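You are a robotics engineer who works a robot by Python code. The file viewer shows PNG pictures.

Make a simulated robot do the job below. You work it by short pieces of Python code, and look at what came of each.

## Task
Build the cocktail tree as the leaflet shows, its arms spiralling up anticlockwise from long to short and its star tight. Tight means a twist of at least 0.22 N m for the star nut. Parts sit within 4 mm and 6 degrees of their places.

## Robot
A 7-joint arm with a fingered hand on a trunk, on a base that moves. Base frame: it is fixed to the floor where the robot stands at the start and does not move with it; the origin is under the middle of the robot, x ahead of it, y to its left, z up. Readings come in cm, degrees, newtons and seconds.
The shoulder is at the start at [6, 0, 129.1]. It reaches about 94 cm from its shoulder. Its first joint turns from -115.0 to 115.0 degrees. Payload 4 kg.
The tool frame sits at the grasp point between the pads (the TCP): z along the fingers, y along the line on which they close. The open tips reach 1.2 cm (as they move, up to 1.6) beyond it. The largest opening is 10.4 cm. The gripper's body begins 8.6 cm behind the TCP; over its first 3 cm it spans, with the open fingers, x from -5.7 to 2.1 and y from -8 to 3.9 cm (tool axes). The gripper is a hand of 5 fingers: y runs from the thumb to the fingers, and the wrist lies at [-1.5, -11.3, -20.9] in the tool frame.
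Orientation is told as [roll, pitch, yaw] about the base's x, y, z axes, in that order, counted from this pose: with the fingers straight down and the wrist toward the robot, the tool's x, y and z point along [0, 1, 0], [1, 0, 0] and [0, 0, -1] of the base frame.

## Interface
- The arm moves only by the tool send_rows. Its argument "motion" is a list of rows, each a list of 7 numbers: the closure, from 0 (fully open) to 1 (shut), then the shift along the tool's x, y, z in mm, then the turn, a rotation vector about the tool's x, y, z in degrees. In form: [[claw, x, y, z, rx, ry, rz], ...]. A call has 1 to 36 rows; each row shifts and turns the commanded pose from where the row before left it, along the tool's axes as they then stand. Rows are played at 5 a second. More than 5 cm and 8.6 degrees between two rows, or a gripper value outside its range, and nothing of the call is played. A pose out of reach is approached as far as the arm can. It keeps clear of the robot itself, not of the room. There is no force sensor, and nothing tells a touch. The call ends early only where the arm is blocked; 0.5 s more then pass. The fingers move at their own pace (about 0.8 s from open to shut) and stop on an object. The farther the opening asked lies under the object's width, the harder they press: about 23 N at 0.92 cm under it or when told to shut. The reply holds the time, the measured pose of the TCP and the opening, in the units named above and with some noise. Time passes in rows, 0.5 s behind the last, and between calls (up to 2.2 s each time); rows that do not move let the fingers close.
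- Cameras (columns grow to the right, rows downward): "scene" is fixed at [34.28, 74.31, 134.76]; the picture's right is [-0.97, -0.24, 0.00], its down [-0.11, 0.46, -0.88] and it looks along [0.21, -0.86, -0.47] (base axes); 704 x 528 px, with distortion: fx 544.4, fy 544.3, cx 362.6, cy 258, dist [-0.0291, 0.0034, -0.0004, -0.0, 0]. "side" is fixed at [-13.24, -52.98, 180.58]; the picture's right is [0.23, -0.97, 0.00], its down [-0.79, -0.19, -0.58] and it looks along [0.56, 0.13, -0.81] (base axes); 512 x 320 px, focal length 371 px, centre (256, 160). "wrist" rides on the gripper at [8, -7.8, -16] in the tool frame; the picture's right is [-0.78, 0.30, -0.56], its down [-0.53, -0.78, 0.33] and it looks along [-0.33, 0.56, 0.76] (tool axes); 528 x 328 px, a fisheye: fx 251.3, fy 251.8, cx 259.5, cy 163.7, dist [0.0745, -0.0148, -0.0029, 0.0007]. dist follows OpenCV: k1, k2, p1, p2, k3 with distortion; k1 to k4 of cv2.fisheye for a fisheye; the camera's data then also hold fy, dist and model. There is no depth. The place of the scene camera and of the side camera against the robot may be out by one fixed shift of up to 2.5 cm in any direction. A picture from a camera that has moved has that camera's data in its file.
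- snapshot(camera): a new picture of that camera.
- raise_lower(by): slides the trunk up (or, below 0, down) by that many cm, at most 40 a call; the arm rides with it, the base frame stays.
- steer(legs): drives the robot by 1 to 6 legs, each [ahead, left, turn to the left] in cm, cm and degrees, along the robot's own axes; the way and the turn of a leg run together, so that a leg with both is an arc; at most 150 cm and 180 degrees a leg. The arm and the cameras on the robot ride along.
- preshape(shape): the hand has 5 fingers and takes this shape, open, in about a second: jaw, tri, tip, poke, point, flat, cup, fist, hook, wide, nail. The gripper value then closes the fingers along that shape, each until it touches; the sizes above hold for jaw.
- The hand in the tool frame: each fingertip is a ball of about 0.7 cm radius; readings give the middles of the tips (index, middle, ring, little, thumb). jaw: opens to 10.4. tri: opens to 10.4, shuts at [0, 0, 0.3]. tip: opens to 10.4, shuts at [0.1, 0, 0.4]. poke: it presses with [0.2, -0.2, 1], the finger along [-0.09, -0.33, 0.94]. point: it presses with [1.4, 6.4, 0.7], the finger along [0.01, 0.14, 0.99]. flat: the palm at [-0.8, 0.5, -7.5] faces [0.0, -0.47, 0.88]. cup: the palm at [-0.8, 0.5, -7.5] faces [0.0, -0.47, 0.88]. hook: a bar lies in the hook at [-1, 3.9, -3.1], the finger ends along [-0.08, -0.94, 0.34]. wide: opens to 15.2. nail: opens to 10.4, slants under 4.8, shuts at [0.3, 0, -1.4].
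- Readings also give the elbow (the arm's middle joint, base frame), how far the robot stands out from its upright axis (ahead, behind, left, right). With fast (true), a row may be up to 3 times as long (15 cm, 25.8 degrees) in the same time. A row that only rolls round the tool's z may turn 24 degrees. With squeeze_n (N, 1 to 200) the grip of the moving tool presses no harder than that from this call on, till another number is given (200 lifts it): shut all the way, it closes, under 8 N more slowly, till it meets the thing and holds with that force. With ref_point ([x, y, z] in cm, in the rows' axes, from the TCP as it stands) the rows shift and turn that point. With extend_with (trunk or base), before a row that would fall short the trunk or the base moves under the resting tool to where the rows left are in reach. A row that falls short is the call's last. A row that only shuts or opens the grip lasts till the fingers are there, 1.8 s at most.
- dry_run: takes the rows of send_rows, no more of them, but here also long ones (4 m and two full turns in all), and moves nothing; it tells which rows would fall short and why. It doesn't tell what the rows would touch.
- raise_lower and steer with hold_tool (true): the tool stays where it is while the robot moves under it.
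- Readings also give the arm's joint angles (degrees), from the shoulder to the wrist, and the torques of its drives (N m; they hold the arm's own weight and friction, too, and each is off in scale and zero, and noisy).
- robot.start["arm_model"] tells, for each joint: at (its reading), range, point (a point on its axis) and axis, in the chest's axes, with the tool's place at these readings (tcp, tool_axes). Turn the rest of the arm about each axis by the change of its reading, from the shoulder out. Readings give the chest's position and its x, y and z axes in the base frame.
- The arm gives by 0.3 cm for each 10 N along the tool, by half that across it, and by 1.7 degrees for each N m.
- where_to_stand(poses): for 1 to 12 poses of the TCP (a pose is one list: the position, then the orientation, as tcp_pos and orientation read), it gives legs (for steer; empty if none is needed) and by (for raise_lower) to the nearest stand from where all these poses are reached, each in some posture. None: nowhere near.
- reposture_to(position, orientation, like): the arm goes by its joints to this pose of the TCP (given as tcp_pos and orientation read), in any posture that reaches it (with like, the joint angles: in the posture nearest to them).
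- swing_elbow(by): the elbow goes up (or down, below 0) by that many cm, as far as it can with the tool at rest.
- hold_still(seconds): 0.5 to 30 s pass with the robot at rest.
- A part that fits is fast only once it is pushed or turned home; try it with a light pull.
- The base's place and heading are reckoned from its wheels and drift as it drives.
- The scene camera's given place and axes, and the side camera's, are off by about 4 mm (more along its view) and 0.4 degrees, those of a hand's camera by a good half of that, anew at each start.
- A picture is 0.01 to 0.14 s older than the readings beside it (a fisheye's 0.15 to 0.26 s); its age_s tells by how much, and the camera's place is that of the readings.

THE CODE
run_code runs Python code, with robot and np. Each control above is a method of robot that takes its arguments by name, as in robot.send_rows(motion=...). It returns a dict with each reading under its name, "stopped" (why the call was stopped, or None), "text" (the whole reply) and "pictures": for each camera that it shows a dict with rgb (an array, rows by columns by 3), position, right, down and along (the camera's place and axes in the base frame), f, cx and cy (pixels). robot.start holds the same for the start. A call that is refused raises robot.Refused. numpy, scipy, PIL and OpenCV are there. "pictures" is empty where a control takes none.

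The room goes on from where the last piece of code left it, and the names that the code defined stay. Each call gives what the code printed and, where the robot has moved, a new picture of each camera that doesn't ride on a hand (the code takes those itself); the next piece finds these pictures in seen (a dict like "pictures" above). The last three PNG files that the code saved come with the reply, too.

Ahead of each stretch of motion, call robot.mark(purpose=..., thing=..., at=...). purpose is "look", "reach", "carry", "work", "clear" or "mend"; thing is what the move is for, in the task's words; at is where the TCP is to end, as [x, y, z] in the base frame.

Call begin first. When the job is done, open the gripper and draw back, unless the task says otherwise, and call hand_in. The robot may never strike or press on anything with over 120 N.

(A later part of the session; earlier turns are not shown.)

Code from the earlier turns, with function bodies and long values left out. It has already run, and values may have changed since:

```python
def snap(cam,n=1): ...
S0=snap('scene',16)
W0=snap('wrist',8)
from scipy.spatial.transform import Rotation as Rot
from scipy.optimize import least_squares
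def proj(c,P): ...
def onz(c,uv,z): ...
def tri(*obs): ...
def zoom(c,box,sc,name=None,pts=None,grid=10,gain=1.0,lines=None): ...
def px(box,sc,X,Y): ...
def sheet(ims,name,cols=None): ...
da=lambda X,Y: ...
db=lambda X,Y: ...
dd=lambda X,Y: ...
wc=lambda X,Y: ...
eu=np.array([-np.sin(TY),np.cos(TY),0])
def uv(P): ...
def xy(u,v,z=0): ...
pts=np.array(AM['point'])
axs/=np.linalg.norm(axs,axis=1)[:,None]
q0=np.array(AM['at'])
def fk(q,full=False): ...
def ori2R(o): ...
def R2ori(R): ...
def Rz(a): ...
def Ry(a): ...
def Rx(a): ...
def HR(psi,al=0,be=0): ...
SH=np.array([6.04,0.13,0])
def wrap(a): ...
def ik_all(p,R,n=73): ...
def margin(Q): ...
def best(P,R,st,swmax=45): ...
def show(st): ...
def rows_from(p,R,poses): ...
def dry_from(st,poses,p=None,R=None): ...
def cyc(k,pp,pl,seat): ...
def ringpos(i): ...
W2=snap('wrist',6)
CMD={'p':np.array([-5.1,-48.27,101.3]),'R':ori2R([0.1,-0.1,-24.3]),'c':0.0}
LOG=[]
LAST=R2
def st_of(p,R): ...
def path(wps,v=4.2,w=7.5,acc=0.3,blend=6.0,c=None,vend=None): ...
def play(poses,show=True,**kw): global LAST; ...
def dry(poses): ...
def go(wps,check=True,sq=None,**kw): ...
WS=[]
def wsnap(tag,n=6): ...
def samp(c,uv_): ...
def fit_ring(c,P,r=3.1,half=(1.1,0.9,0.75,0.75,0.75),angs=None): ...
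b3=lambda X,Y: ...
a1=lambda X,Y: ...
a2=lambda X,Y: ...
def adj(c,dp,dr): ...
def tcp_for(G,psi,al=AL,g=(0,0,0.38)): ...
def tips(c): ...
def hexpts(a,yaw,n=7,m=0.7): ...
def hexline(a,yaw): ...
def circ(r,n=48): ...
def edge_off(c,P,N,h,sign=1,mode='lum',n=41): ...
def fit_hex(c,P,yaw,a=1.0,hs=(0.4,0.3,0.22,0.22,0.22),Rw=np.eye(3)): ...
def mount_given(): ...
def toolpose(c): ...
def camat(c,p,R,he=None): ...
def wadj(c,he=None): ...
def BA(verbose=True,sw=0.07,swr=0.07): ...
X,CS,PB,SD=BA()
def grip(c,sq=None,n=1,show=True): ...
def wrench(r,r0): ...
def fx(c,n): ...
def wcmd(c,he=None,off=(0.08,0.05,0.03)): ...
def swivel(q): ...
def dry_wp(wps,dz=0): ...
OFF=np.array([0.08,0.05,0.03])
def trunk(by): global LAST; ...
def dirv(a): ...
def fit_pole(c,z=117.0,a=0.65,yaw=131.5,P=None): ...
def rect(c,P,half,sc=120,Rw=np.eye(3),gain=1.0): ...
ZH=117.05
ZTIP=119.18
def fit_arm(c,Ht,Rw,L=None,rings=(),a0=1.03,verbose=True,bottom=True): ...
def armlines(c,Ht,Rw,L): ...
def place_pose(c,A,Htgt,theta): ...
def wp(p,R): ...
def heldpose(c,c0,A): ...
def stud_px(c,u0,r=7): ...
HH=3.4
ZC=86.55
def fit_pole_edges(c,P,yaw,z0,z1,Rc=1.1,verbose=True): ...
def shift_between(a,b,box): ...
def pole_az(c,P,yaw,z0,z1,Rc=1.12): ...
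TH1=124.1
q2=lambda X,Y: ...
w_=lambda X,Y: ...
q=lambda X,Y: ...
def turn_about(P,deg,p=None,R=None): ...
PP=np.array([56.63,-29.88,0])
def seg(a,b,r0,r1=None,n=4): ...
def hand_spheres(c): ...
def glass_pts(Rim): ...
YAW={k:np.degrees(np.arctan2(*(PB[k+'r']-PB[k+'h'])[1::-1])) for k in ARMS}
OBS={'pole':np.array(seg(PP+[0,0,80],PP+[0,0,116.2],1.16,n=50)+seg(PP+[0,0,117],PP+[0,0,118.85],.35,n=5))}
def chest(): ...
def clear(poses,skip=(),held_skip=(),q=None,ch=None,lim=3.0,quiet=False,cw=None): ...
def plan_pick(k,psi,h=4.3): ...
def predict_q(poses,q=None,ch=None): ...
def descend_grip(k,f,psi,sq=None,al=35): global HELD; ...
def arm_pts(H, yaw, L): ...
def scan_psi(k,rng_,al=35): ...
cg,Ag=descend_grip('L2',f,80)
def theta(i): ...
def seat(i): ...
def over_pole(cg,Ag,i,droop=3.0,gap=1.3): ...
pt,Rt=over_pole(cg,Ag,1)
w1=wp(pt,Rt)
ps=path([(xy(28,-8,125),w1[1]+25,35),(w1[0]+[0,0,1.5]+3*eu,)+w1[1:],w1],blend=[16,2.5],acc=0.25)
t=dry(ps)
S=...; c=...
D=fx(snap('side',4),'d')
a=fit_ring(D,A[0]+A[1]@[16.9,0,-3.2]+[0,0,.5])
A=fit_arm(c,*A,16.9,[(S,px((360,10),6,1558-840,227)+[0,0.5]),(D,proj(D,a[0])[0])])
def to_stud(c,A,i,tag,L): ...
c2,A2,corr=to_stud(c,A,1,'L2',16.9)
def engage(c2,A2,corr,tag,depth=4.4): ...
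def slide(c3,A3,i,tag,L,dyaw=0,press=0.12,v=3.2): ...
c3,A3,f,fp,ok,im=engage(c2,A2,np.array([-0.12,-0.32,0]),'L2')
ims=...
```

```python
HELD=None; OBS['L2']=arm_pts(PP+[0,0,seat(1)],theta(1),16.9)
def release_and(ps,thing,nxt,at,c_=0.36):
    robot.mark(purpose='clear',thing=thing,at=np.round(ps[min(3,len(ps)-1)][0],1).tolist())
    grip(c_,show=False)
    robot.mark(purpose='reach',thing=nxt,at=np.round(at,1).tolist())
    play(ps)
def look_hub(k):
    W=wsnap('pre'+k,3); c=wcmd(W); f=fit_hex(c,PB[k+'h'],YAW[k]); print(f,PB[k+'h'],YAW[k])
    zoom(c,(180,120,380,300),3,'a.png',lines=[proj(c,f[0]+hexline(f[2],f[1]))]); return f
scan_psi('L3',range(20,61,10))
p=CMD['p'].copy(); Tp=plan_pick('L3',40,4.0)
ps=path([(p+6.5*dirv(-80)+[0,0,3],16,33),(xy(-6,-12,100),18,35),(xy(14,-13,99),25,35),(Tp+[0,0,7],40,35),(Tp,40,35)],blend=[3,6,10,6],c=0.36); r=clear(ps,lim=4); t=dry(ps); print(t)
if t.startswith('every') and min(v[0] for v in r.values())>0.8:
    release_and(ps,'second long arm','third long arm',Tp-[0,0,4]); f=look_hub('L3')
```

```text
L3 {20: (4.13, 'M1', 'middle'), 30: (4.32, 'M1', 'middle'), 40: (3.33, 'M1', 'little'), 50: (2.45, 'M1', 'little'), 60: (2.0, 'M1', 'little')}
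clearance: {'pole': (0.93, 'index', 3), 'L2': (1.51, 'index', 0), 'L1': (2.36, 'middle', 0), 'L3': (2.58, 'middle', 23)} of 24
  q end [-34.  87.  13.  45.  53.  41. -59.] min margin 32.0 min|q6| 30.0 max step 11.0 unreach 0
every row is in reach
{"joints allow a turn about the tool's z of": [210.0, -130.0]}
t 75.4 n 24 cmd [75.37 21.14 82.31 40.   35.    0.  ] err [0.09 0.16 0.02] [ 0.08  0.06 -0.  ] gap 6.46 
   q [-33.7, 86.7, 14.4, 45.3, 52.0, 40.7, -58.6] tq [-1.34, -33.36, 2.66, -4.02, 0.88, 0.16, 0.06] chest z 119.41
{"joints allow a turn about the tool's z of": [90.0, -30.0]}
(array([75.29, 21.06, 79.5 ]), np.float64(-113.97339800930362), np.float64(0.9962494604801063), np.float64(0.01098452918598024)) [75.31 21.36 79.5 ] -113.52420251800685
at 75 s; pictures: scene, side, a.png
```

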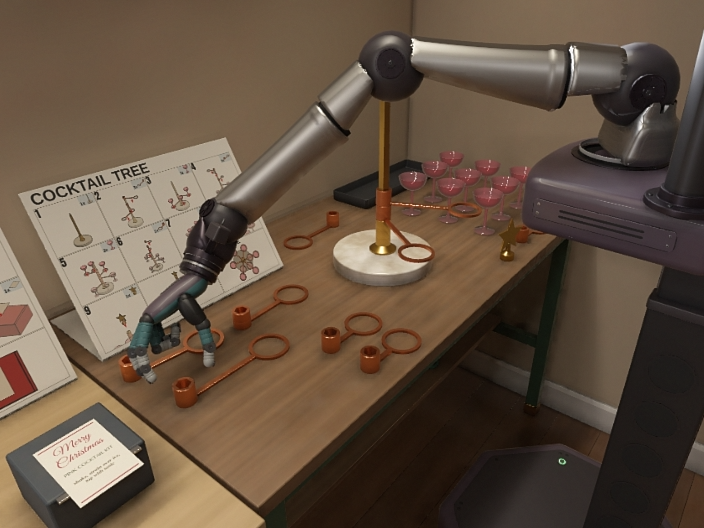

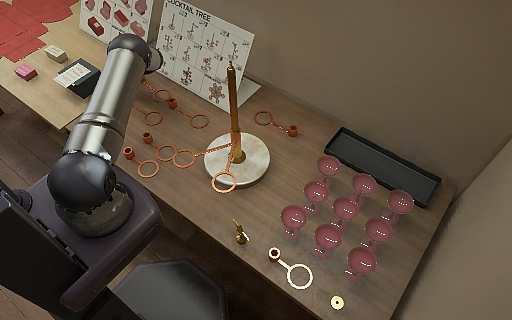

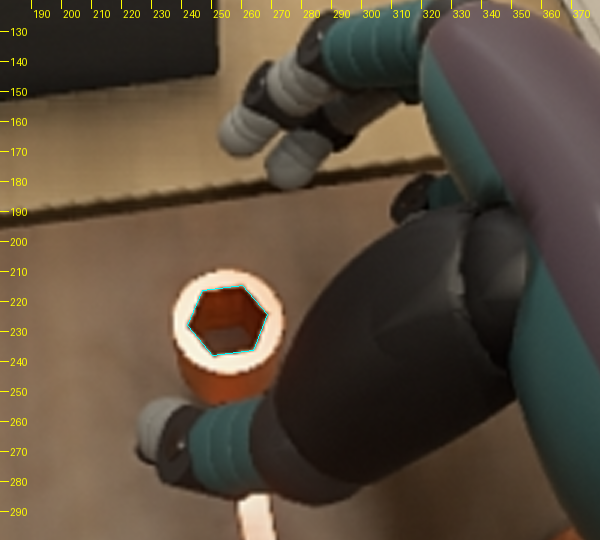

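```python
print(np.mean([l['e'] for l in LOG[-10:]],0),np.mean([l['er'] for l in LOG[-10:]],0))
OFF=np.array([0.12,0.2,0.02])
def wcmd(c,he=None):
    if 'off' not in c: c['off']=OFF.copy()
    return camat(c,c['cp']+c['off'],c['cR'],he)
f=fit_hex(wcmd(WS[-1]),PB['L3h'],YAW['L3']); print(f)
robot.mark(purpose='reach',thing='third long arm',at=plan_pick('L3',40,0).round(1).tolist())
cg,Ag=descend_grip('L3',f,40)
def carry(cg,Ag,i,via,tag,L,thing,droop=1.5,blend=None):
    pt,Rt=over_pole(cg,Ag,i,droop); w1=wp(pt,Rt); print(w1)
    robot.mark(purpose='carry',thing=thing,at=(pt+[0,0,seat(i)-ZTIP-1.3]).round(1).tolist())
    vs=via(w1); last=vs[-1][0]-w1[0]; last[2]=0; last/=np.linalg.norm(last)
    ps=path(vs+[(w1[0]+[0,0,1.5]+3*last,)+w1[1:],w1],blend=blend or [9]+[16]*(len(vs)-1)+[2.5],acc=0.25); r=clear(ps,lim=4); t=dry(ps); print(t)
    bad={k:v for k,v in r.items() if v[0]<0.9 and v[2]>1}
    if not t.startswith('every') or bad: raise RuntimeError(bad)
    play(ps); print(LAST['fingertips'])
    W=wsnap('top'+tag,4); c=wcmd(W); A=fit_arm(c,*heldpose(c,cg,Ag)); S=fx(snap('scene',4),'s'); D=fx(snap('side',4),'d')
    u=proj(S,A[0]+A[1]@[L/2,0,0])[0]; u2=proj(D,A[0]+A[1]@[L,0,-3.2])[0]
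    sheet([zoom(c,(200,160,310,290),4,lines=armlines(c,*A,L)),zoom(D,(u2[0]-30,u2[1]-30,u2[0]+30,u2[1]+30),7,lines=armlines(D,*A,L)),zoom(S,(u[0]-70,10,u[0]+70,100),5,gain=1.3,lines=armlines(S,*A,L))],'a.png')
    return c,A,S,D
p=CMD['p'].copy()
c,A,S,D=carry(cg,Ag,2,lambda w1:[(p+[-1,-0.5,16],40,35),(xy(38,-5,125),39,35)],'L3',16.9,'third long arm')
```

```text
[ 0.11  0.16 -0.01] [-0.04  0.09 -0.03]
(array([75.33, 21.21, 79.5 ]), np.float64(-113.97240748737832), np.float64(0.9957568535761234), np.float64(0.010947358097799906))
clearance: {'table': (0.7, 'middle', 4), 'L3': (1.25, 'thumb', 4)} of 5
  q end [-35.  93.  13.  39.  53.  42. -60.] min margin 37.0 min|q6| 41.0 max step 2.0 unreach 0
t 76.9 n 5 cmd [75.35 20.84 78.32 40.   35.    0.  ] err [ 0.09  0.11 -0.11] [ 0.08  0.06 -0.  ] gap 6.46 
   q [-33.8, 93.0, 14.9, 39.4, 51.4, 41.2, -59.7] tq [-1.25, -32.48, 3.04, -4.56, 0.84, 0.16, 0.04] chest z 119.41
{"joints allow a turn about the tool's z of": [90.0, -20.0]}
t 79.6 n 1 cmd [75.35 20.84 78.32 40.   35.    0.  ] err [ 0.11  0.07 -0.08] [ 0.14 -0.01  0.  ] gap 2.65 
   q [-33.8, 92.9, 15.0, 39.5, 51.5, 41.1, -59.8] tq [-3.06, -31.94, 2.77, -4.52, 0.83, 0.38, 0.14] chest z 119.41
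{"joints allow a turn about the tool's z of": [90.0, -20.0]}
(array([75.34, 21.43, 79.5 ]), np.float64(-113.53937564656685), np.float64(1.0108109401185292), np.float64(0.008467564297217098)) (array([75.14, 21.37, 79.5 ]), np.float64(-113.69803059995017), np.float64(1.0131326113131878), np.float64(0.010357702958114924)) [[0.91, 2.06, 0.41], [-0.8, 1.88, 0.41], [-2.51, -0.66, -6.04], [-3.65, -0.7, -6.65], [0.01, -1.92, 0.18]]
hub top [75.14 21.37 79.51] yaw,droop,roll [-113.46    0.41    0.6 ] da -0.018 cost 10.2 n 59
(array([ 56.82, -30.41, 122.71]), np.float64(36.633567170669885), np.float64(34.318858643531975), np.float64(1.6247876798058305))
clearance: {'table*': (0.48, 'held', 0), 'table': (1.4, 'middle', 0), 'pole*': (1.4, 'held', 24), 'pole': (2.16, 'middle', 24), 'M1': (3.86, 'little', 0)} of 25
  q end [ 23.  34.  10.  71.  37.  96. -67.] min margin 19.0 min|q6| 40.0 max step 6.0 unreach 0
every row is in reach
t 85.7 n 25 cmd [ 56.82 -30.41 122.71  36.63  34.32   1.62] err [0.02 0.01 0.12] [-0.24  0.27  0.05] gap 2.2 
   q [15.3, 33.4, -2.2, 71.5, 42.9, 98.6, -69.6] tq [-2.58, -24.24, 0.96, -5.81, 1.3, 0.61, 0.19] chest z 119.39
{"joints allow a turn about the tool's z of": [160.0, -40.0]}
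[[0.77, 1.98, 0.41], [-1.06, 1.51, 0.28], [-2.62, -0.41, -6.56], [-3.66, -0.68, -6.93], [-0.05, -1.72, 0.18]]
hub top [ 56.91 -30.13 123.88] yaw,droop,roll [-123.24    6.6   -22.32] da -0.010 cost 17.8 n 48
at 86 s; pictures: scene, side
```

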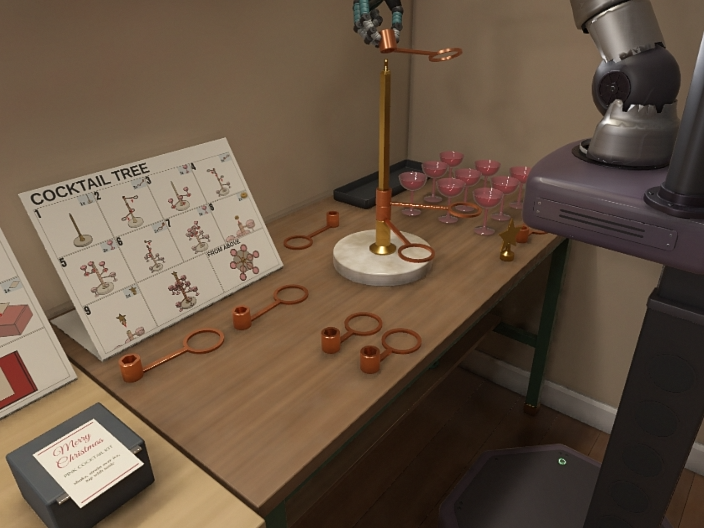

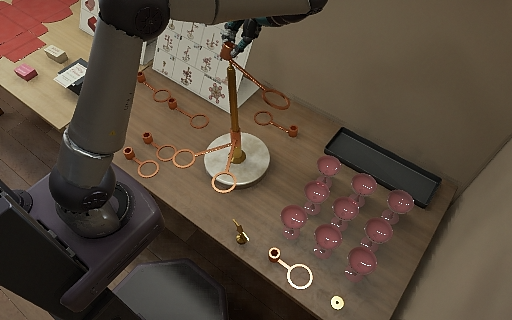

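```python
A=fit_arm(c,*A); A=fit_arm(c,*A)
u=proj(S,A[0])[0]; u2=proj(D,A[0]+A[1]@[8,0,-3.2])[0]
sheet([zoom(c,(200,150,320,290),5,lines=armlines(c,*A,16.9)),zoom(D,(u2[0]-50,u2[1]-50,u2[0]+50,u2[1]+50),7,lines=armlines(D,*A,16.9))],'b.png')
zoom(S,(340,0,480,90),9,'c.png',gain=1.3,lines=armlines(S,*A,16.9))
print('hub axis in tool',c['tR'].T@A[1][:,2],'bar',c['tR'].T@A[1][:,0],'top',c['tR'].T@(A[0]-c['tp']))
```

```text
hub top [ 56.91 -30.13 123.88] yaw,droop,roll [-123.13    7.63  -22.86] da -0.008 cost 12.4 n 50
hub top [ 56.91 -30.13 123.88] yaw,droop,roll [-123.12    7.65  -22.87] da -0.008 cost 12.3 n 50
hub axis in tool [ 0.18 -0.01 -0.98] bar [-0.36 -0.93 -0.06] top [ 0.72 -0.01 -0.91]
at 86 s; pictures: b.png, c.png
```

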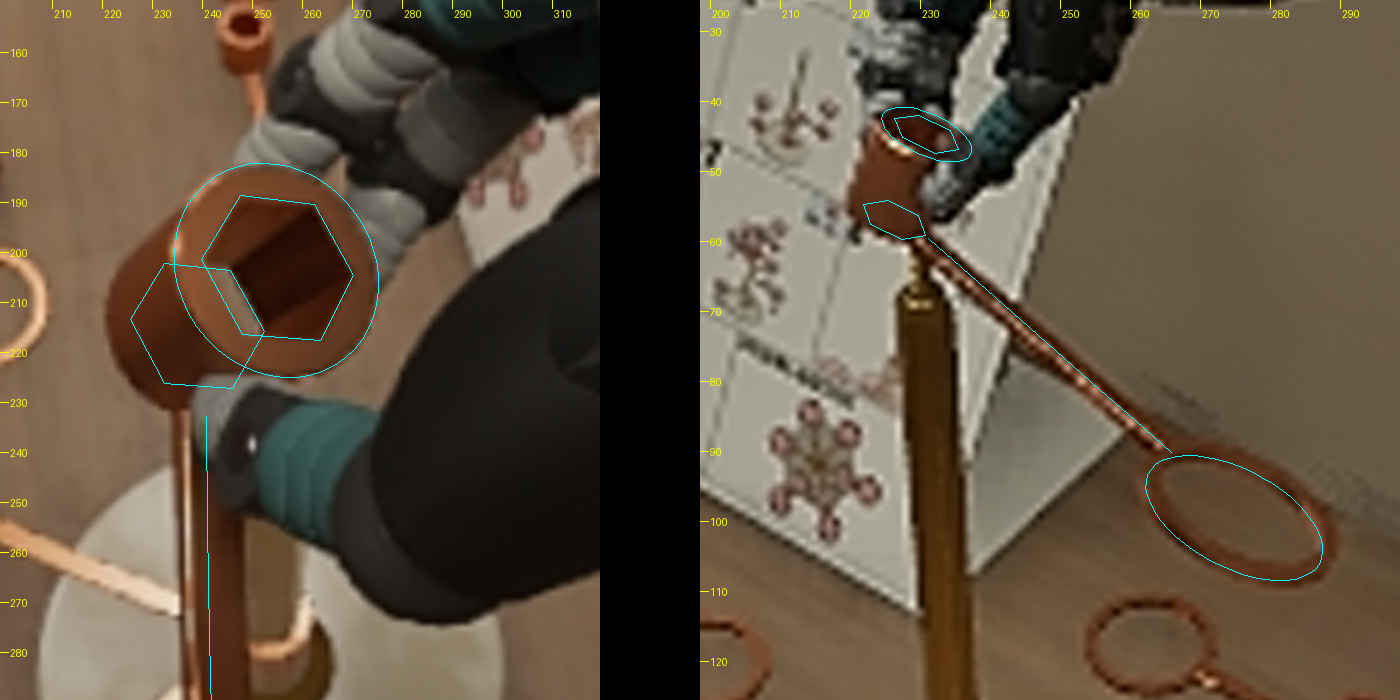

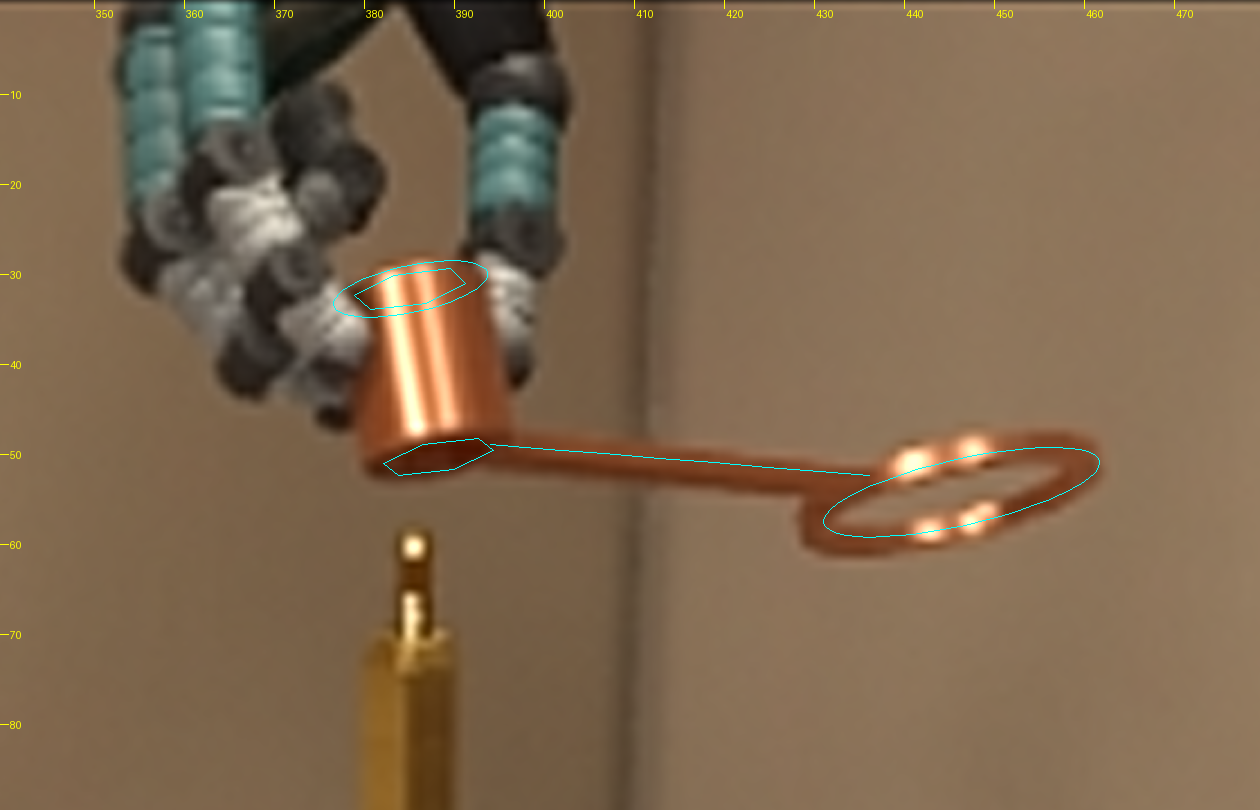

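```python
def set_held(c,A,L):
    global HELD
    Hs=arm_pts(np.zeros(3),0,L); W_=(Hs[:,:3]-[0,0,HH])@A[1].T+A[0]; HELD=np.column_stack([(W_-c['tp'])@c['tR'],Hs[:,3]])
set_held(c,A,16.9)
pa,Ra=place_pose(c,A,PP+[0,0,ZTIP+0.9+HH],theta(2)); print(wp(pa,Ra))
ps=path([wp(pa,Ra)],v=1.5,w=5,acc=0.4); clear(ps,cw=.75); t=dry(ps); print(t)
if t.startswith('every'):
    play(ps); W=wsnap('topL3b',4); c1=wcmd(W); A1=fit_arm(c1,*heldpose(c1,c,A)); S=fx(snap('scene',4),'s'); D=fx(snap('side',4),'d')
    a=fit_ring(D,A1[0]+A1[1]@[16.9,0,-3.2]); print(a, A1[0]+A1[1]@[16.9,0,-3.2]); print('hub axis in tool',c1['tR'].T@A1[1][:,2])
    sheet([zoom(c1,(200,150,320,290),4.5,lines=armlines(c1,*A1,16.9)),zoom(S,(350,0,470,90),7,gain=1.3,lines=armlines(S,*A1,16.9))],'d.png')
```

```text
(array([ 56.9 , -30.49, 122.47]), np.float64(42.74076330590714), np.float64(10.288659497258312), np.float64(0.4889314130093775))
clearance: {'pole*': (1.06, 'held', 1), 'pole': (2.56, 'middle', 0)} of 8
  q end [ 11.  22.  -5.  83.  40.  82. -88.] min margin 17.0 min|q6| 82.0 max step 3.0 unreach 0
every row is in reach
t 87.9 n 8 cmd [ 56.9  -30.49 122.47  42.74  10.29   0.49] err [ 0.17  0.09 -0.11] [-0.21  0.24 -0.03] gap 2.12 
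   q [13.4, 21.5, -1.6, 83.4, 38.4, 81.6, -86.5] tq [-1.17, -19.45, 0.47, -6.46, 1.15, 0.29, 0.16] chest z 119.39
{"joints allow a turn about the tool's z of": [190.0, -60.0]}
hub top [ 56.65 -29.88 123.52] yaw,droop,roll [-115.71   -2.92  -12.02] da 0.014 cost 28.2 n 44
(array([ 47.2 , -45.02, 121.26]), np.float64(3.011749064522293), np.float64(0.04535692477115402), np.int64(47)) [ 48.66 -44.94 121.26]
hub axis in tool [ 0.    0.11 -0.99]
at 88 s; pictures: scene, side, d.png
```

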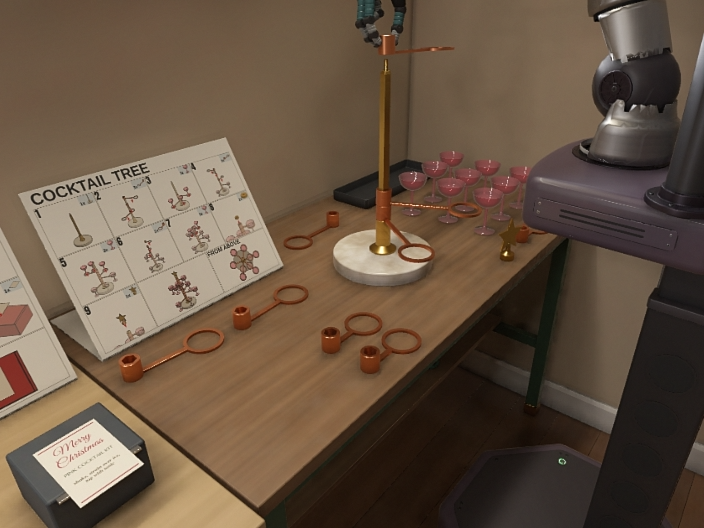

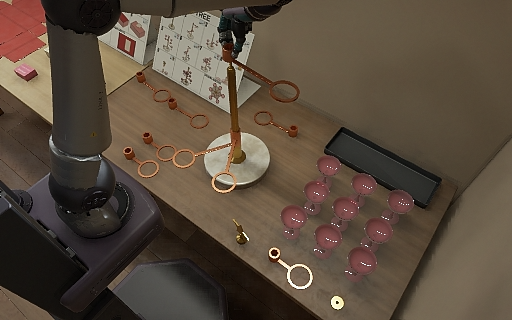

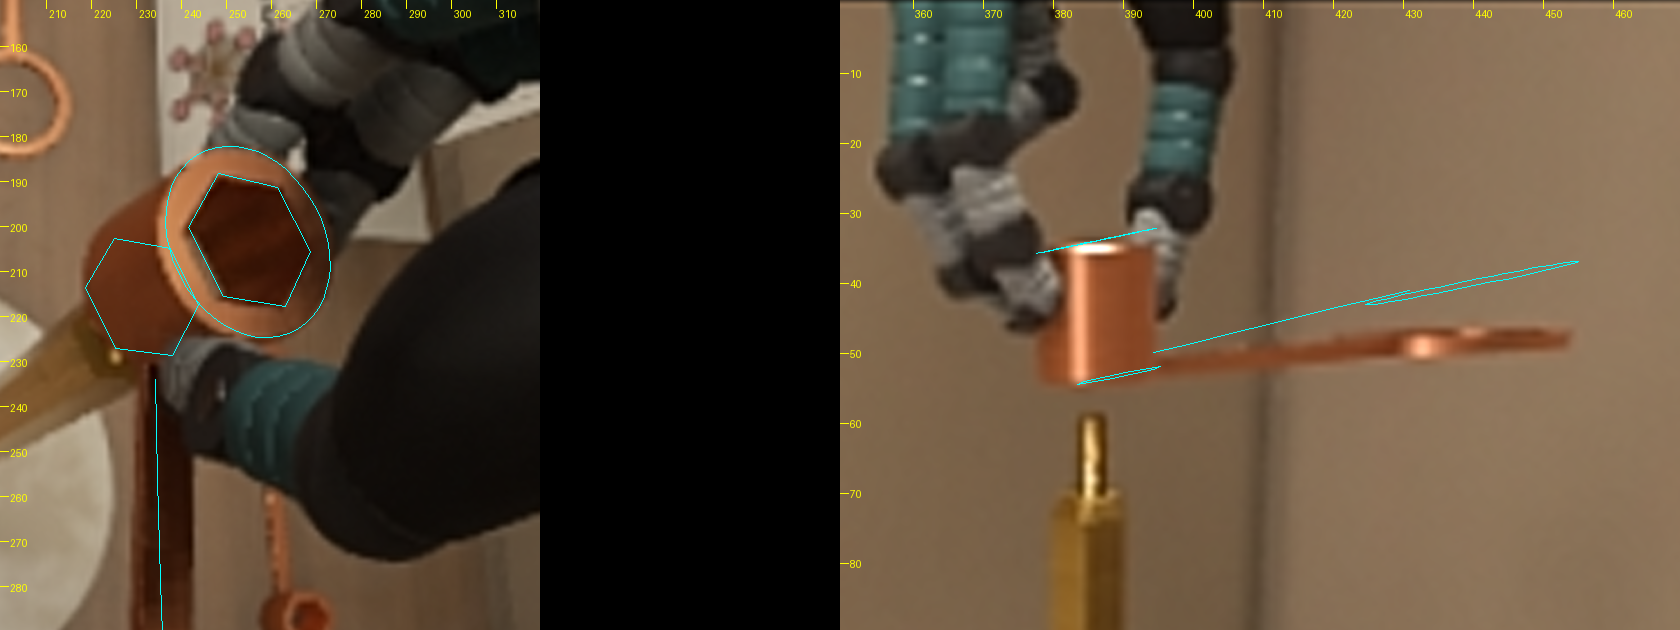

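```python
def fit_arm2(c,Ht,Rw,L,rings=(),others=(),a0=1.02,Ro=1.57,verbose=True,hs=(0.25,0.2,0.15,0.15)):
    """top hexagon + outer outline in the hand camera, ring centres and hub sides in the fixed cameras"""
    Ht=np.array(Ht,float); H0=Ht.copy(); R0=Rw.copy()
    for h in hs:
        sets=[]
        Q,N=hexpts(a0,0); off,g=edge_off(c,Ht+Q@Rw.T,N@Rw.T,h); ok=g>0.25*np.median(g); sets.append((c,Q[ok],N[ok],off[ok],0.025,0))
        cc=Rw.T@(c['position']-Ht); az=np.degrees(np.arctan2(cc[1],cc[0]))
        N=np.array([dirv(az+a) for a in np.arange(-50,51,8)]); Q=N*Ro-[0,0,HH]   # the bottom's near edge
        off,g=edge_off(c,Ht+Q@Rw.T,N@Rw.T,h*1.5,mode='col'); I=samp(c,proj(c,Ht+(Q-0.25*N)@Rw.T)); ok=(I[:,0]>1.6*I[:,2])&(I[:,0]>1.45*I[:,1]); sets.append((c,Q[ok],N[ok],off[ok],0.05,2))
        for j,cam in enumerate([c]+list(others)):
            cc=Rw.T@(cam['position']-Ht); az=np.degrees(np.arctan2(cc[1],cc[0])); ta=np.degrees(np.arccos(Ro/np.hypot(*cc[:2])))
            for sg in(-1,1):
                N=np.tile(dirv(az+sg*ta),(8,1)); Q=N*Ro-np.outer(np.linspace(.4,HH-.6,8),[0,0,1])
                off,g=edge_off(cam,Ht+Q@Rw.T,N@Rw.T,max(h,0.15 if j==0 else 0.4),mode='col')
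                I=samp(cam,proj(cam,Ht+(Q+(off[:,None]-0.3)*N)@Rw.T)); Io=samp(cam,proj(cam,Ht+(Q+(off[:,None]+0.35)*N)@Rw.T))
                ok=(I[:,0]>1.8*I[:,2])&(I[:,0]>1.45*I[:,1])&(Io[:,0]>1.15*Io[:,2])&(Io[:,0]<1.4*Io[:,1])
                if ok.sum()>2: sets.append((cam,Q[ok],N[ok],off[ok],0.04 if j==0 else 0.06,3+j))
        meas=[]
        for cam,Q_,N_,o,sg,kind in sets:
            if not len(Q_): continue
            U0=proj(cam,Ht+Q_@Rw.T); U=proj(cam,Ht+(Q_+N_*o[:,None])@Rw.T)
            T_=np.cross([0,0,1],N_) if kind<3 else np.tile([0,0,1.],(len(Q_),1)); t=proj(cam,Ht+(Q_+0.05*T_)@Rw.T)-U0; n=np.stack([-t[:,1],t[:,0]],1); n/=np.linalg.norm(n,axis=1)[:,None]
            k=((proj(cam,Ht+(Q_+0.05*N_)@Rw.T)-U0)*n).sum(1)/0.05; meas.append((cam,Q_,N_,U,n/k[:,None],sg,kind))
        def f(x):
            R=Rot.from_rotvec(np.radians(x[3:6])).as_matrix()@Rw; P=Ht+x[:3]; res=[]
            for cam,Q_,N_,U,n,sg,kind in meas:
                sh=np.zeros(3) if kind<4 else x[8+3*(kind-4):11+3*(kind-4)]
                res.append((((U-proj(cam,P+sh+Q_@R.T))*n).sum(1)-(x[6] if kind==0 else x[7]))/sg)
            res.append([(P[2]-H0[2])/0.05,x[6]/0.04,x[7]/0.04]); res.append(Rot.from_matrix(R@R0.T).as_rotvec(degrees=True)/6); res.append(x[8:]/0.15)
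            for cam,u in rings: res.append((proj(cam,P+R@[L,0,-3.18])[0]-u)/0.6)
            return np.concatenate(res)
        s=least_squares(f,np.zeros(8+3*len(others)),loss='soft_l1'); Ht=Ht+s.x[:3]; Rw=Rot.from_rotvec(np.radians(s.x[3:6])).as_matrix()@Rw
    if verbose: print('hub top',Ht,'yaw,droop,roll',Rot.from_matrix(Rw).as_euler('ZYX',degrees=True),'d',s.x[6:],'cost %.1f'%s.cost,[(m[-1],len(m[1])) for m in meas])
    return Ht,Rw
rs=np.array([439,48.]); rd=proj(D,a[0])[0]; print(tri((S,rs),(D,rd)))
A1=fit_arm2(c1,*heldpose(c1,c,A),16.9,[(S,rs),(D,rd)],[S,D])
print('hub axis in tool',c1['tR'].T@A1[1][:,2])
u2=proj(D,A1[0])[0]
sheet([zoom(c1,(205,165,295,255),6,lines=armlines(c1,*A1,16.9)+[proj(c1,A1[0]+(circ(1.57)-[0,0,HH])@A1[1].T)]),zoom(D,(u2[0]-20,u2[1]-20,u2[0]+80,u2[1]+70),6,lines=armlines(D,*A1,16.9)),zoom(S,(365,10,465,90),6,gain=1.3,lines=armlines(S,*A1,16.9))],'e.png')
```

```text
(array([ 48.74, -44.82, 119.69]), [array([-0.2, -0.2]), array([-0. ,  0.3])])
hub top [ 56.63 -29.88 123.51] yaw,droop,roll [-116.5     2.29   -6.96] d [-0.01 -0.05  0.   -0.01 -0.   -0.03  0.2   0.01] cost 90.3 [(0, 38), (2, 13), (3, 8), (3, 5), (4, 8), (4, 6), (5, 4)]
hub axis in tool [ 0.05 -0.   -1.  ]
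at 88 s; pictures: e.png
```

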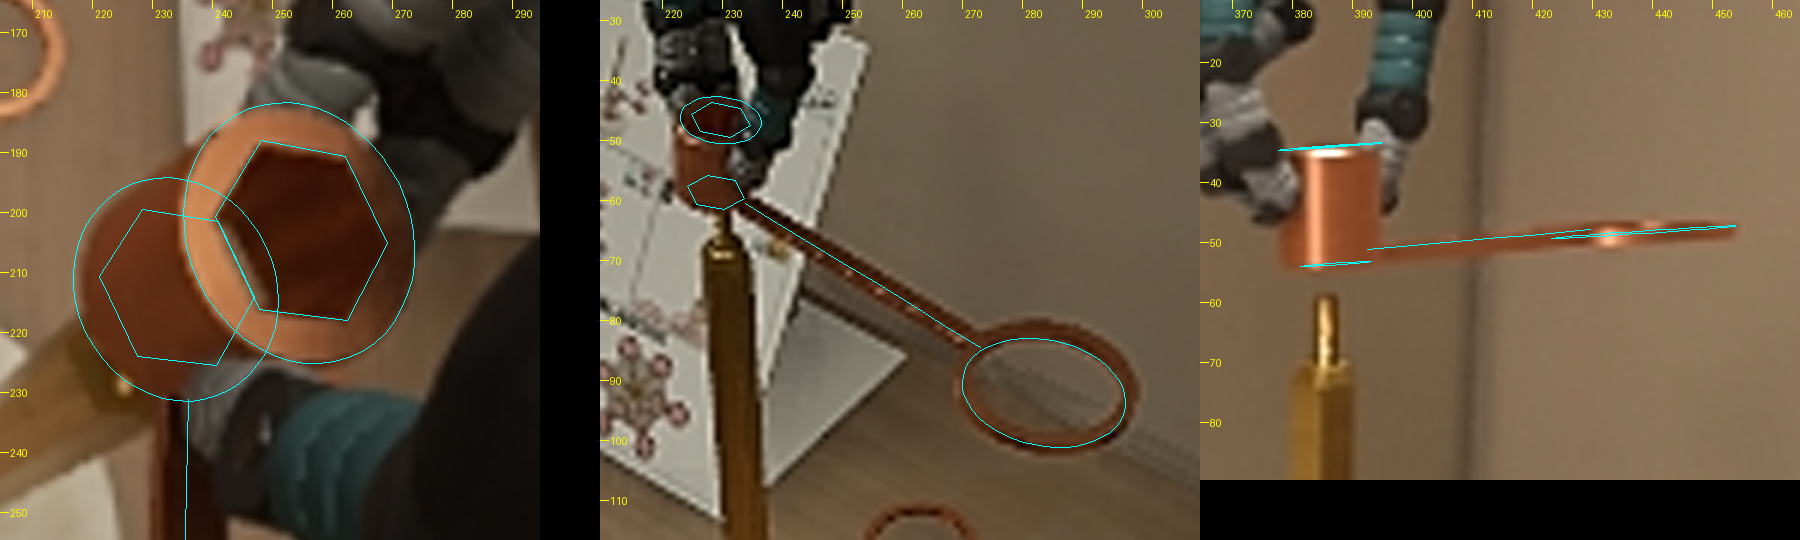

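```python
A1=(A1[0],Rot.from_euler('ZYX',[-116.5,2.3,-6.0],degrees=True).as_matrix()); set_held(c1,A1,16.9)
pa,Ra=place_pose(c1,A1,PP+[0,0,ZTIP+0.4+HH],theta(2)); pb,Rb=place_pose(c1,A1,PP+[0,0,ZH+0.45+HH],theta(2)); print(wp(pb,Rb))
go([wp(pa,Ra),wp(pb,Rb)],v=1.3,w=4,blend=0.4,acc=0.5)
W=wsnap('inL3',4); c2=wcmd(W); S=fx(snap('scene',4),'s'); D=fx(snap('side',4),'d'); A2=heldpose(c2,c1,A1)
def polelines(c,P=None):
    P=PP if P is None else P
    return [proj(c,P+[0,0,z]+hexline(1.0,TH1)) for z in (116.2,114,111)]
u2=proj(D,A2[0])[0]
sheet([zoom(c2,(195,170,285,260),6,lines=armlines(c2,*A2,16.9)[:1]+[proj(c2,A2[0]+(circ(1.57)-[0,0,HH])@A2[1].T)]+polelines(c2)),zoom(D,(u2[0]-20,u2[1]-12,u2[0]+25,u2[1]+33),12,gain=1.3,lines=[proj(D,A2[0]+(circ(1.57)-[0,0,HH])@A2[1].T)]+polelines(D)),zoom(S,(365,40,410,85),12,gain=1.3,lines=[proj(S,A2[0]+(circ(1.57)-[0,0,HH])@A2[1].T)]+polelines(S))],'f.png')
```

```text
(array([ 56.98, -30.58, 119.93]), np.float64(43.21828525581), np.float64(3.8644546848942256), np.float64(0.5045244436132406))
t 89.3 n 5 cmd [ 56.98 -30.58 119.93  43.22   3.86   0.5 ] err [ 0.09  0.3  -0.  ] [ 0.11  0.23 -0.15] gap 2.12 
   q [13.3, 19.2, -1.1, 90.2, 38.9, 72.9, -92.9] tq [-1.46, -18.58, 0.61, -6.05, 1.16, 0.06, 0.1] chest z 119.39
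{"joints allow a turn about the tool's z of": [210.0, -80.0]}
at 89 s; pictures: scene, side, f.png
```

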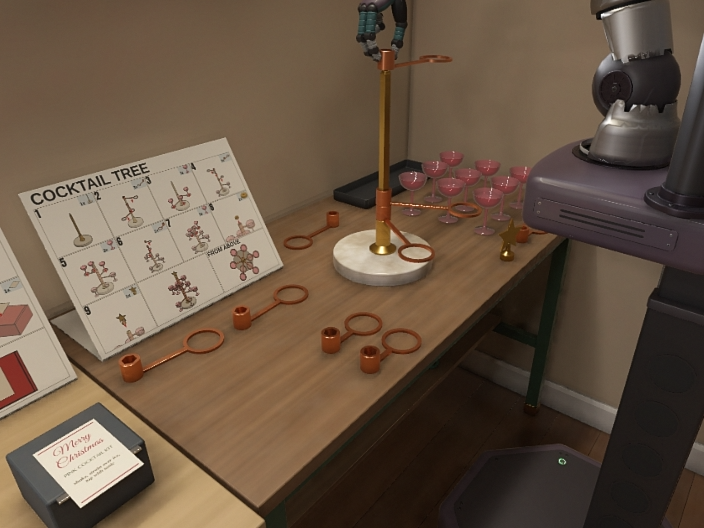

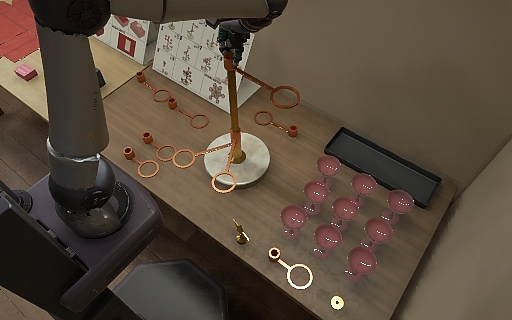

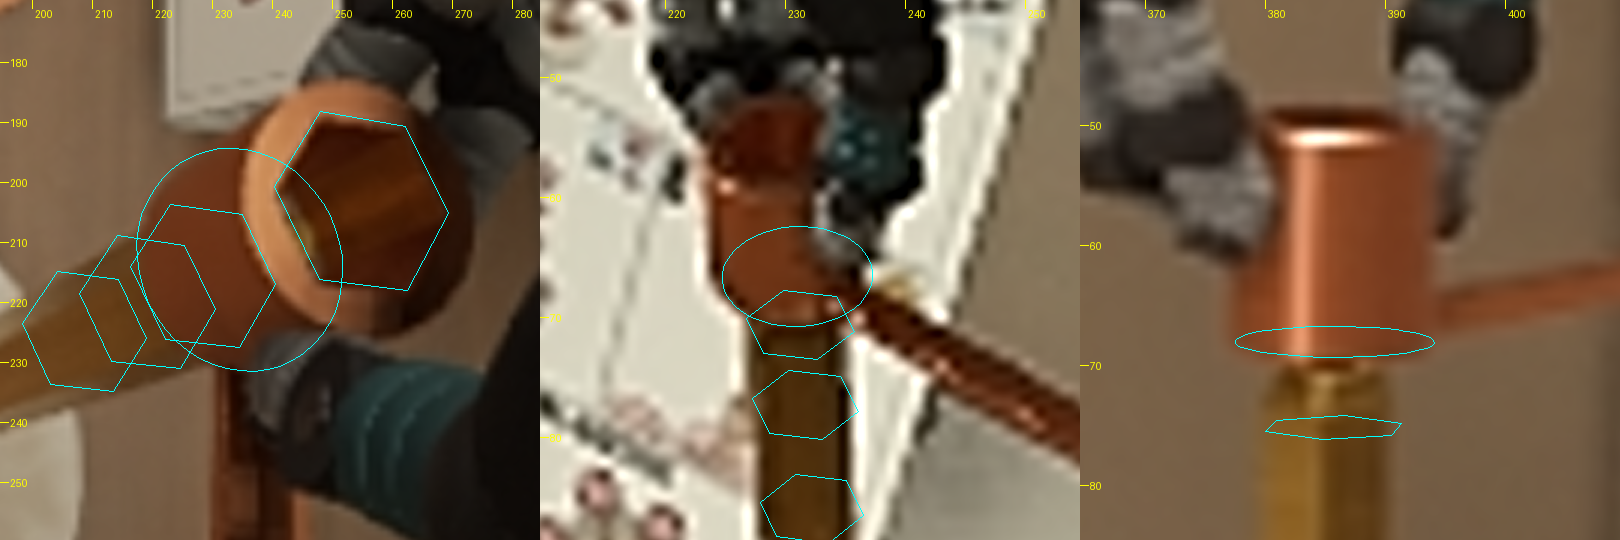

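```python
p=CMD['p']+[0.13,-0.17,0]; R=CMD['R']
play([(p-[0,0,dz],R,1.0) for dz in (0.05,0.4,0.85,1.4,2.1,2.9,3.7,4.4,4.9)]); print(LAST['fingertips'])
W=wsnap('onL3',4); c3=wcmd(W); S=fx(snap('scene',4),'s'); D=fx(snap('side',4),'d'); A3=heldpose(c3,c2,A2); print(A3[0])
Rg=A3[0]+A3[1]@[16.9,0,-3.2]; a=fit_ring(D,Rg); d=a[0]-PP; print(a,np.hypot(*d[:2]),wrap(np.degrees(np.arctan2(d[1],d[0]))-theta(2)))
sheet([zoom(c3,(205,160,295,250),6,lines=armlines(c3,*A3,16.9)[:1]),zoom(S,(355,30,465,120),6,gain=1.3,lines=armlines(S,*A3,16.9)[2:])],'g.png')
```

```text
t 91.5 n 9 cmd [ 57.11 -30.75 115.03  43.22   3.86   0.5 ] err [0.14 0.24 0.16] [ 0.04  0.3  -0.15] gap 2.12 
   q [13.9, 22.6, -0.3, 94.0, 40.3, 67.3, -97.7] tq [-1.56, -18.66, 0.89, -6.27, 1.14, -0.59, -0.07] chest z 119.51
{"joints allow a turn about the tool's z of": [60.0, -110.0]}
[[0.87, 1.92, 0.37], [-0.9, 1.39, 0.33], [-2.62, -0.41, -6.56], [-3.66, -0.68, -6.93], [0.04, -1.76, 0.13]]
[ 56.76 -30.05 116.01]
(array([ 49.04, -44.99, 112.81]), np.float64(3.2493875789407527), np.float64(0.042643251721690444), np.int64(60)) 16.905337642434006 -0.772639168380465
at 92 s; pictures: scene, side, g.png
```

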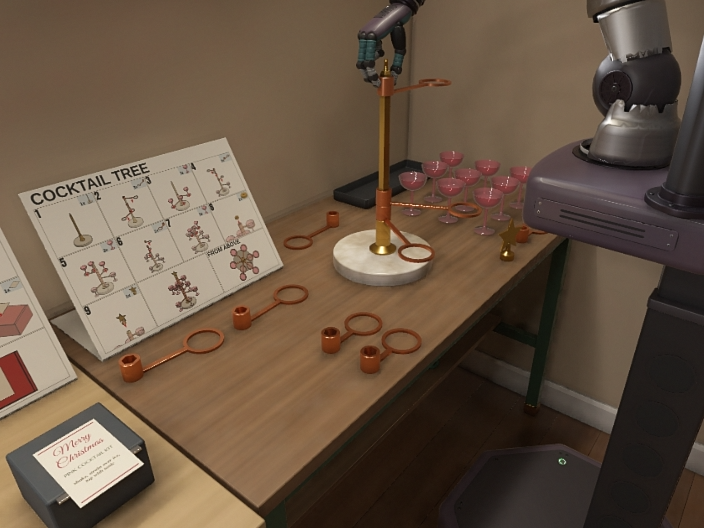

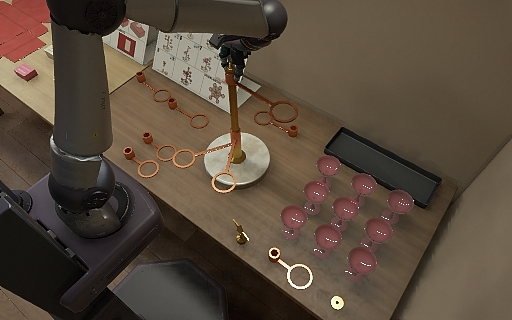

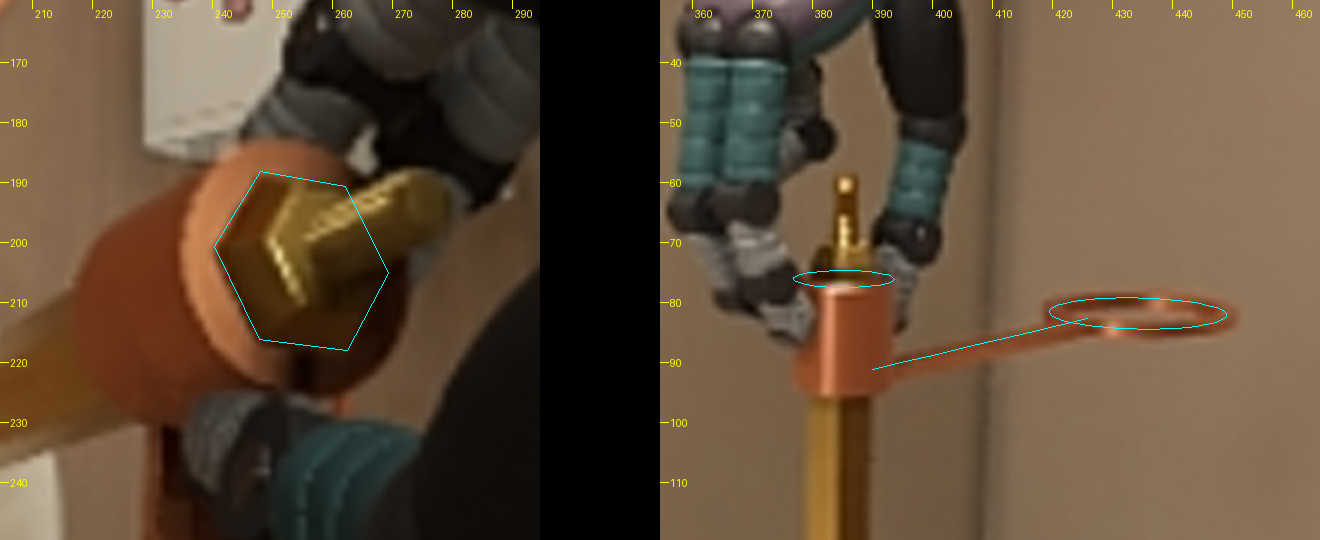

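```python
def pivot(A3,c3,al=35,n=7,drop=0.0):
    Gc=A3[0].copy(); Gc[2]=(c3['tp']+c3['tR']@[0.3,0,0.3])[2]; Gc=Gc-c3['off']; s=st_of(CMD['p'],CMD['R']); R0=CMD['R'].copy(); p0=CMD['p'].copy(); ps=[]
    for t in np.linspace(0,1,n+1)[1:]:
        e=t*t*(3-2*t); R=HR(s[3],s[4]+(al-s[4])*e,s[5]); ps.append((Gc+R@R0.T@(p0-Gc)-[0,0,drop*e],R,1.0))
    return ps
ps=pivot(A3,c3); print(dry(ps)); play(ps); print(LAST['fingertips'])
W=wsnap('pivL3',4); c4=wcmd(W); S=fx(snap('scene',4),'s'); D=fx(snap('side',4),'d')
fp=fit_pole(c4,P=np.r_[A3[0][:2],ZH],a=.7,yaw=TH1); print(fp)
sheet([zoom(c4,(205,160,295,250),6,lines=armlines(c4,*A3,16.9)[:1]),zoom(S,(355,30,465,120),6,gain=1.3,lines=armlines(S,*A3,16.9)[2:])],'h.png')
```

```text
every row is in reach
t 93.3 n 7 cmd [ 57.14 -30.78 114.64  43.22  35.     0.5 ] err [0.4  0.   0.28] [-0.57 -0.56 -0.  ] gap 2.18 
   q [14.9, 41.1, -1.6, 73.2, 41.1, 94.5, -79.9] tq [0.19, -21.58, -0.31, -3.73, -0.6, 1.73, 0.2] chest z 119.49
{"joints allow a turn about the tool's z of": [170.0, -40.0]}
[[1.0, 1.99, 0.42], [-0.88, 1.41, 0.19], [-2.62, -0.41, -6.56], [-3.66, -0.68, -6.93], [0.0, -1.72, 0.27]]
(array([ 56.5 , -29.98, 117.05]), np.float64(123.05762406759456), np.float64(0.6902679666044303), np.float64(0.008700638931728705))
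at 93 s; pictures: scene, side, h.png
```

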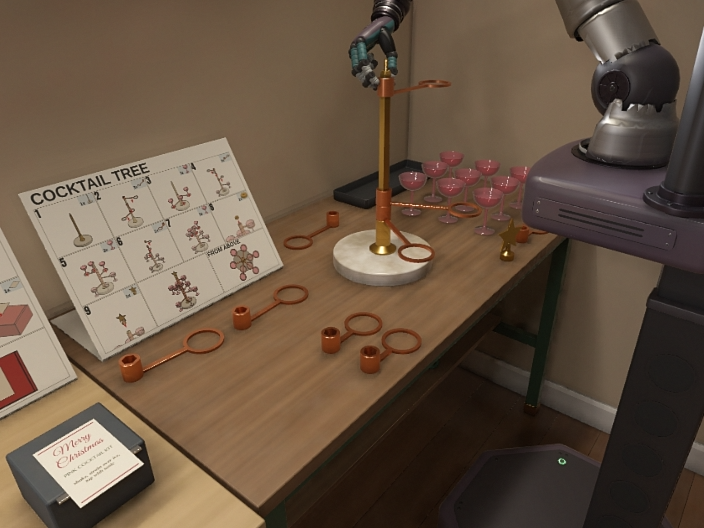

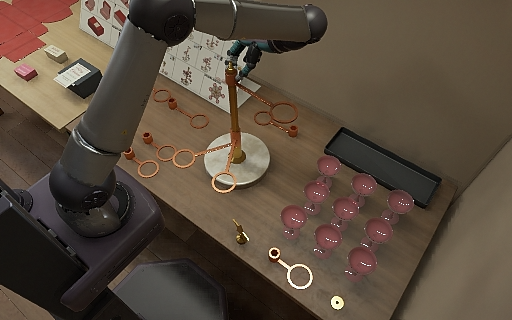

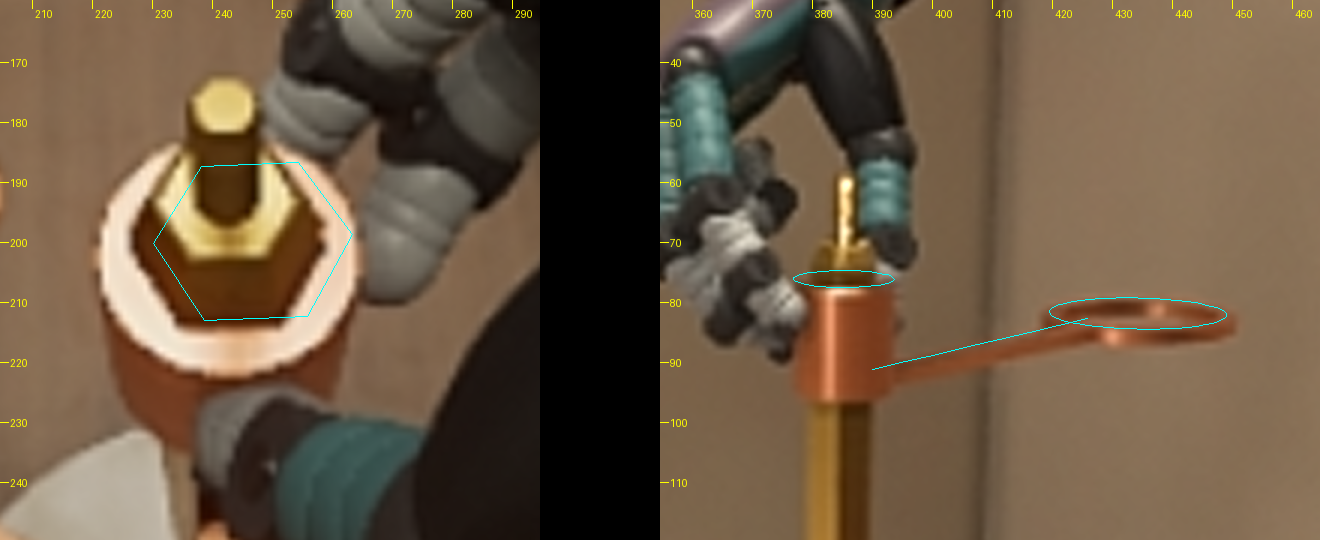

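```python
def frames(q):
    R=np.eye(3); t=np.zeros(3); out=[]
    for i in range(7):
        j=R@pts[i]+t; a=R@axs[i]; Ri=Rot.from_rotvec(axs[i]*np.radians(q[i]-q0[i])).as_matrix(); t=t+R@(pts[i]-Ri@pts[i]); R=R@Ri; out.append((j,a,R.copy(),t.copy()))
    return out
def gfeat(q):
    F=frames(q); Y=np.zeros((7,5)); E=F[3][0]; W_=F[5][0]; p,R=fk(q); g=np.array([0,0,9.81])
    for i,(j,a,_,_) in enumerate(F):
        if i<=1: Y[i,0]=a@np.cross((E-SH)/100,g)
        if i<=3: Y[i,1]=a@np.cross((W_-E)/100,g)
        for k in range(3): Y[i,2+k]=a@np.cross(R[:,k]/10,g)
    return Y
free=[l['r'] for l in LOG if np.linalg.norm(l['e']-[.12,.12,0])<0.28 and l['r']['finger_gap']>3]+[W0['read'],W2['read']]+[l['r'] for l in LOG if l['p'][2]>119 and l['r']['finger_gap']<3]
Ys=np.array([gfeat(np.array(r['joint angles'])) for r in free]); Ts=np.array([r['joint torques'] for r in free]); sg=np.array([.6,.8,.4,.4,.2,.2,.05])
s=least_squares(lambda x:np.r_[(((Ys@x[:5])*(1+x[5:12])+x[12:]-Ts)/sg).ravel(),x[5:12]/0.05],np.zeros(19),loss='soft_l1'); GM=s.x
print(GM,(((Ys@GM[:5])*(1+GM[5:12])+GM[12:]-Ts)).std(0))
def ext(r):
    q=np.array(r['joint angles']); dt=np.array(r['joint torques'])-((gfeat(q)@GM[:5])*(1+GM[5:12])+GM[12:]); ch=np.array(r['chest axes']).T; p,R,js,ax=fk(q,True)
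    J=np.array([np.r_[ch@np.cross(a,(p-j)/100),ch@a] for a,j in zip(ax,js)])
    A_=np.vstack([J/sg[:,None],np.diag([0.02]*3+[2]*3)]); w=np.linalg.lstsq(A_,np.r_[-dt/sg,np.zeros(6)],rcond=None)[0]; return w,dt
for l in LOG[-4:]: print(ext(l['r']))
print('pole shift',shift_between(S0,S,(380,52,390,70)),shift_between(S0,S,(374,120,394,180)),shift_between(S0,S,(325,262,360,290)))
fh=fit_hex(c4,A3[0]-[0,0,.2],theta(2),hs=(.5,.3,.2,.15)); print(fh, c4['tR'].T@(fh[0]-c4['tp']))
```

```text
[ 6.69  2.14  0.01  0.93  1.06  0.    0.02 -0.02 -0.02  0.01  0.01 -0.   -1.85 -3.04  0.38  0.74  0.2  -0.03  0.14] [0.51 0.84 0.21 0.39 0.14 0.1  0.05]
(array([ 0.81,  0.56, -1.36, -0.08,  0.07,  0.03]), array([ 0.66, -0.61, -0.16, -0.3 ,  0.06,  0.11,  0.03]))
(array([ 0.74, -0.16, -0.29,  0.03,  0.24,  0.08]), array([ 0.37, -0.68, -0.01,  0.05,  0.11, -0.07, -0.04]))
(array([-2.5 ,  0.94,  1.73,  0.11,  0.18, -0.  ]), array([ 0.27,  0.16,  0.19, -0.52,  0.13, -0.79, -0.21]))
(array([ 5.39,  2.3 ,  2.69, -0.43, -0.49, -0.33]), array([ 2.01,  3.23, -1.19,  1.62, -1.68,  1.11,  0.11]))
pole shift (array([0.05, 0.12], dtype=float32), 0.845) (array([0.05, 0.02], dtype=float32), 0.997) (array([-0. ,  0.3], dtype=float32), 0.982)
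(array([ 56.55, -29.81, 115.81]), np.float64(243.90834829841302), np.float64(1.1010844956376793), np.float64(0.0092986893030092)) [ 1.51  0.01 -0.34]
at 93 s; pictures: none, as the robot has not moved
```

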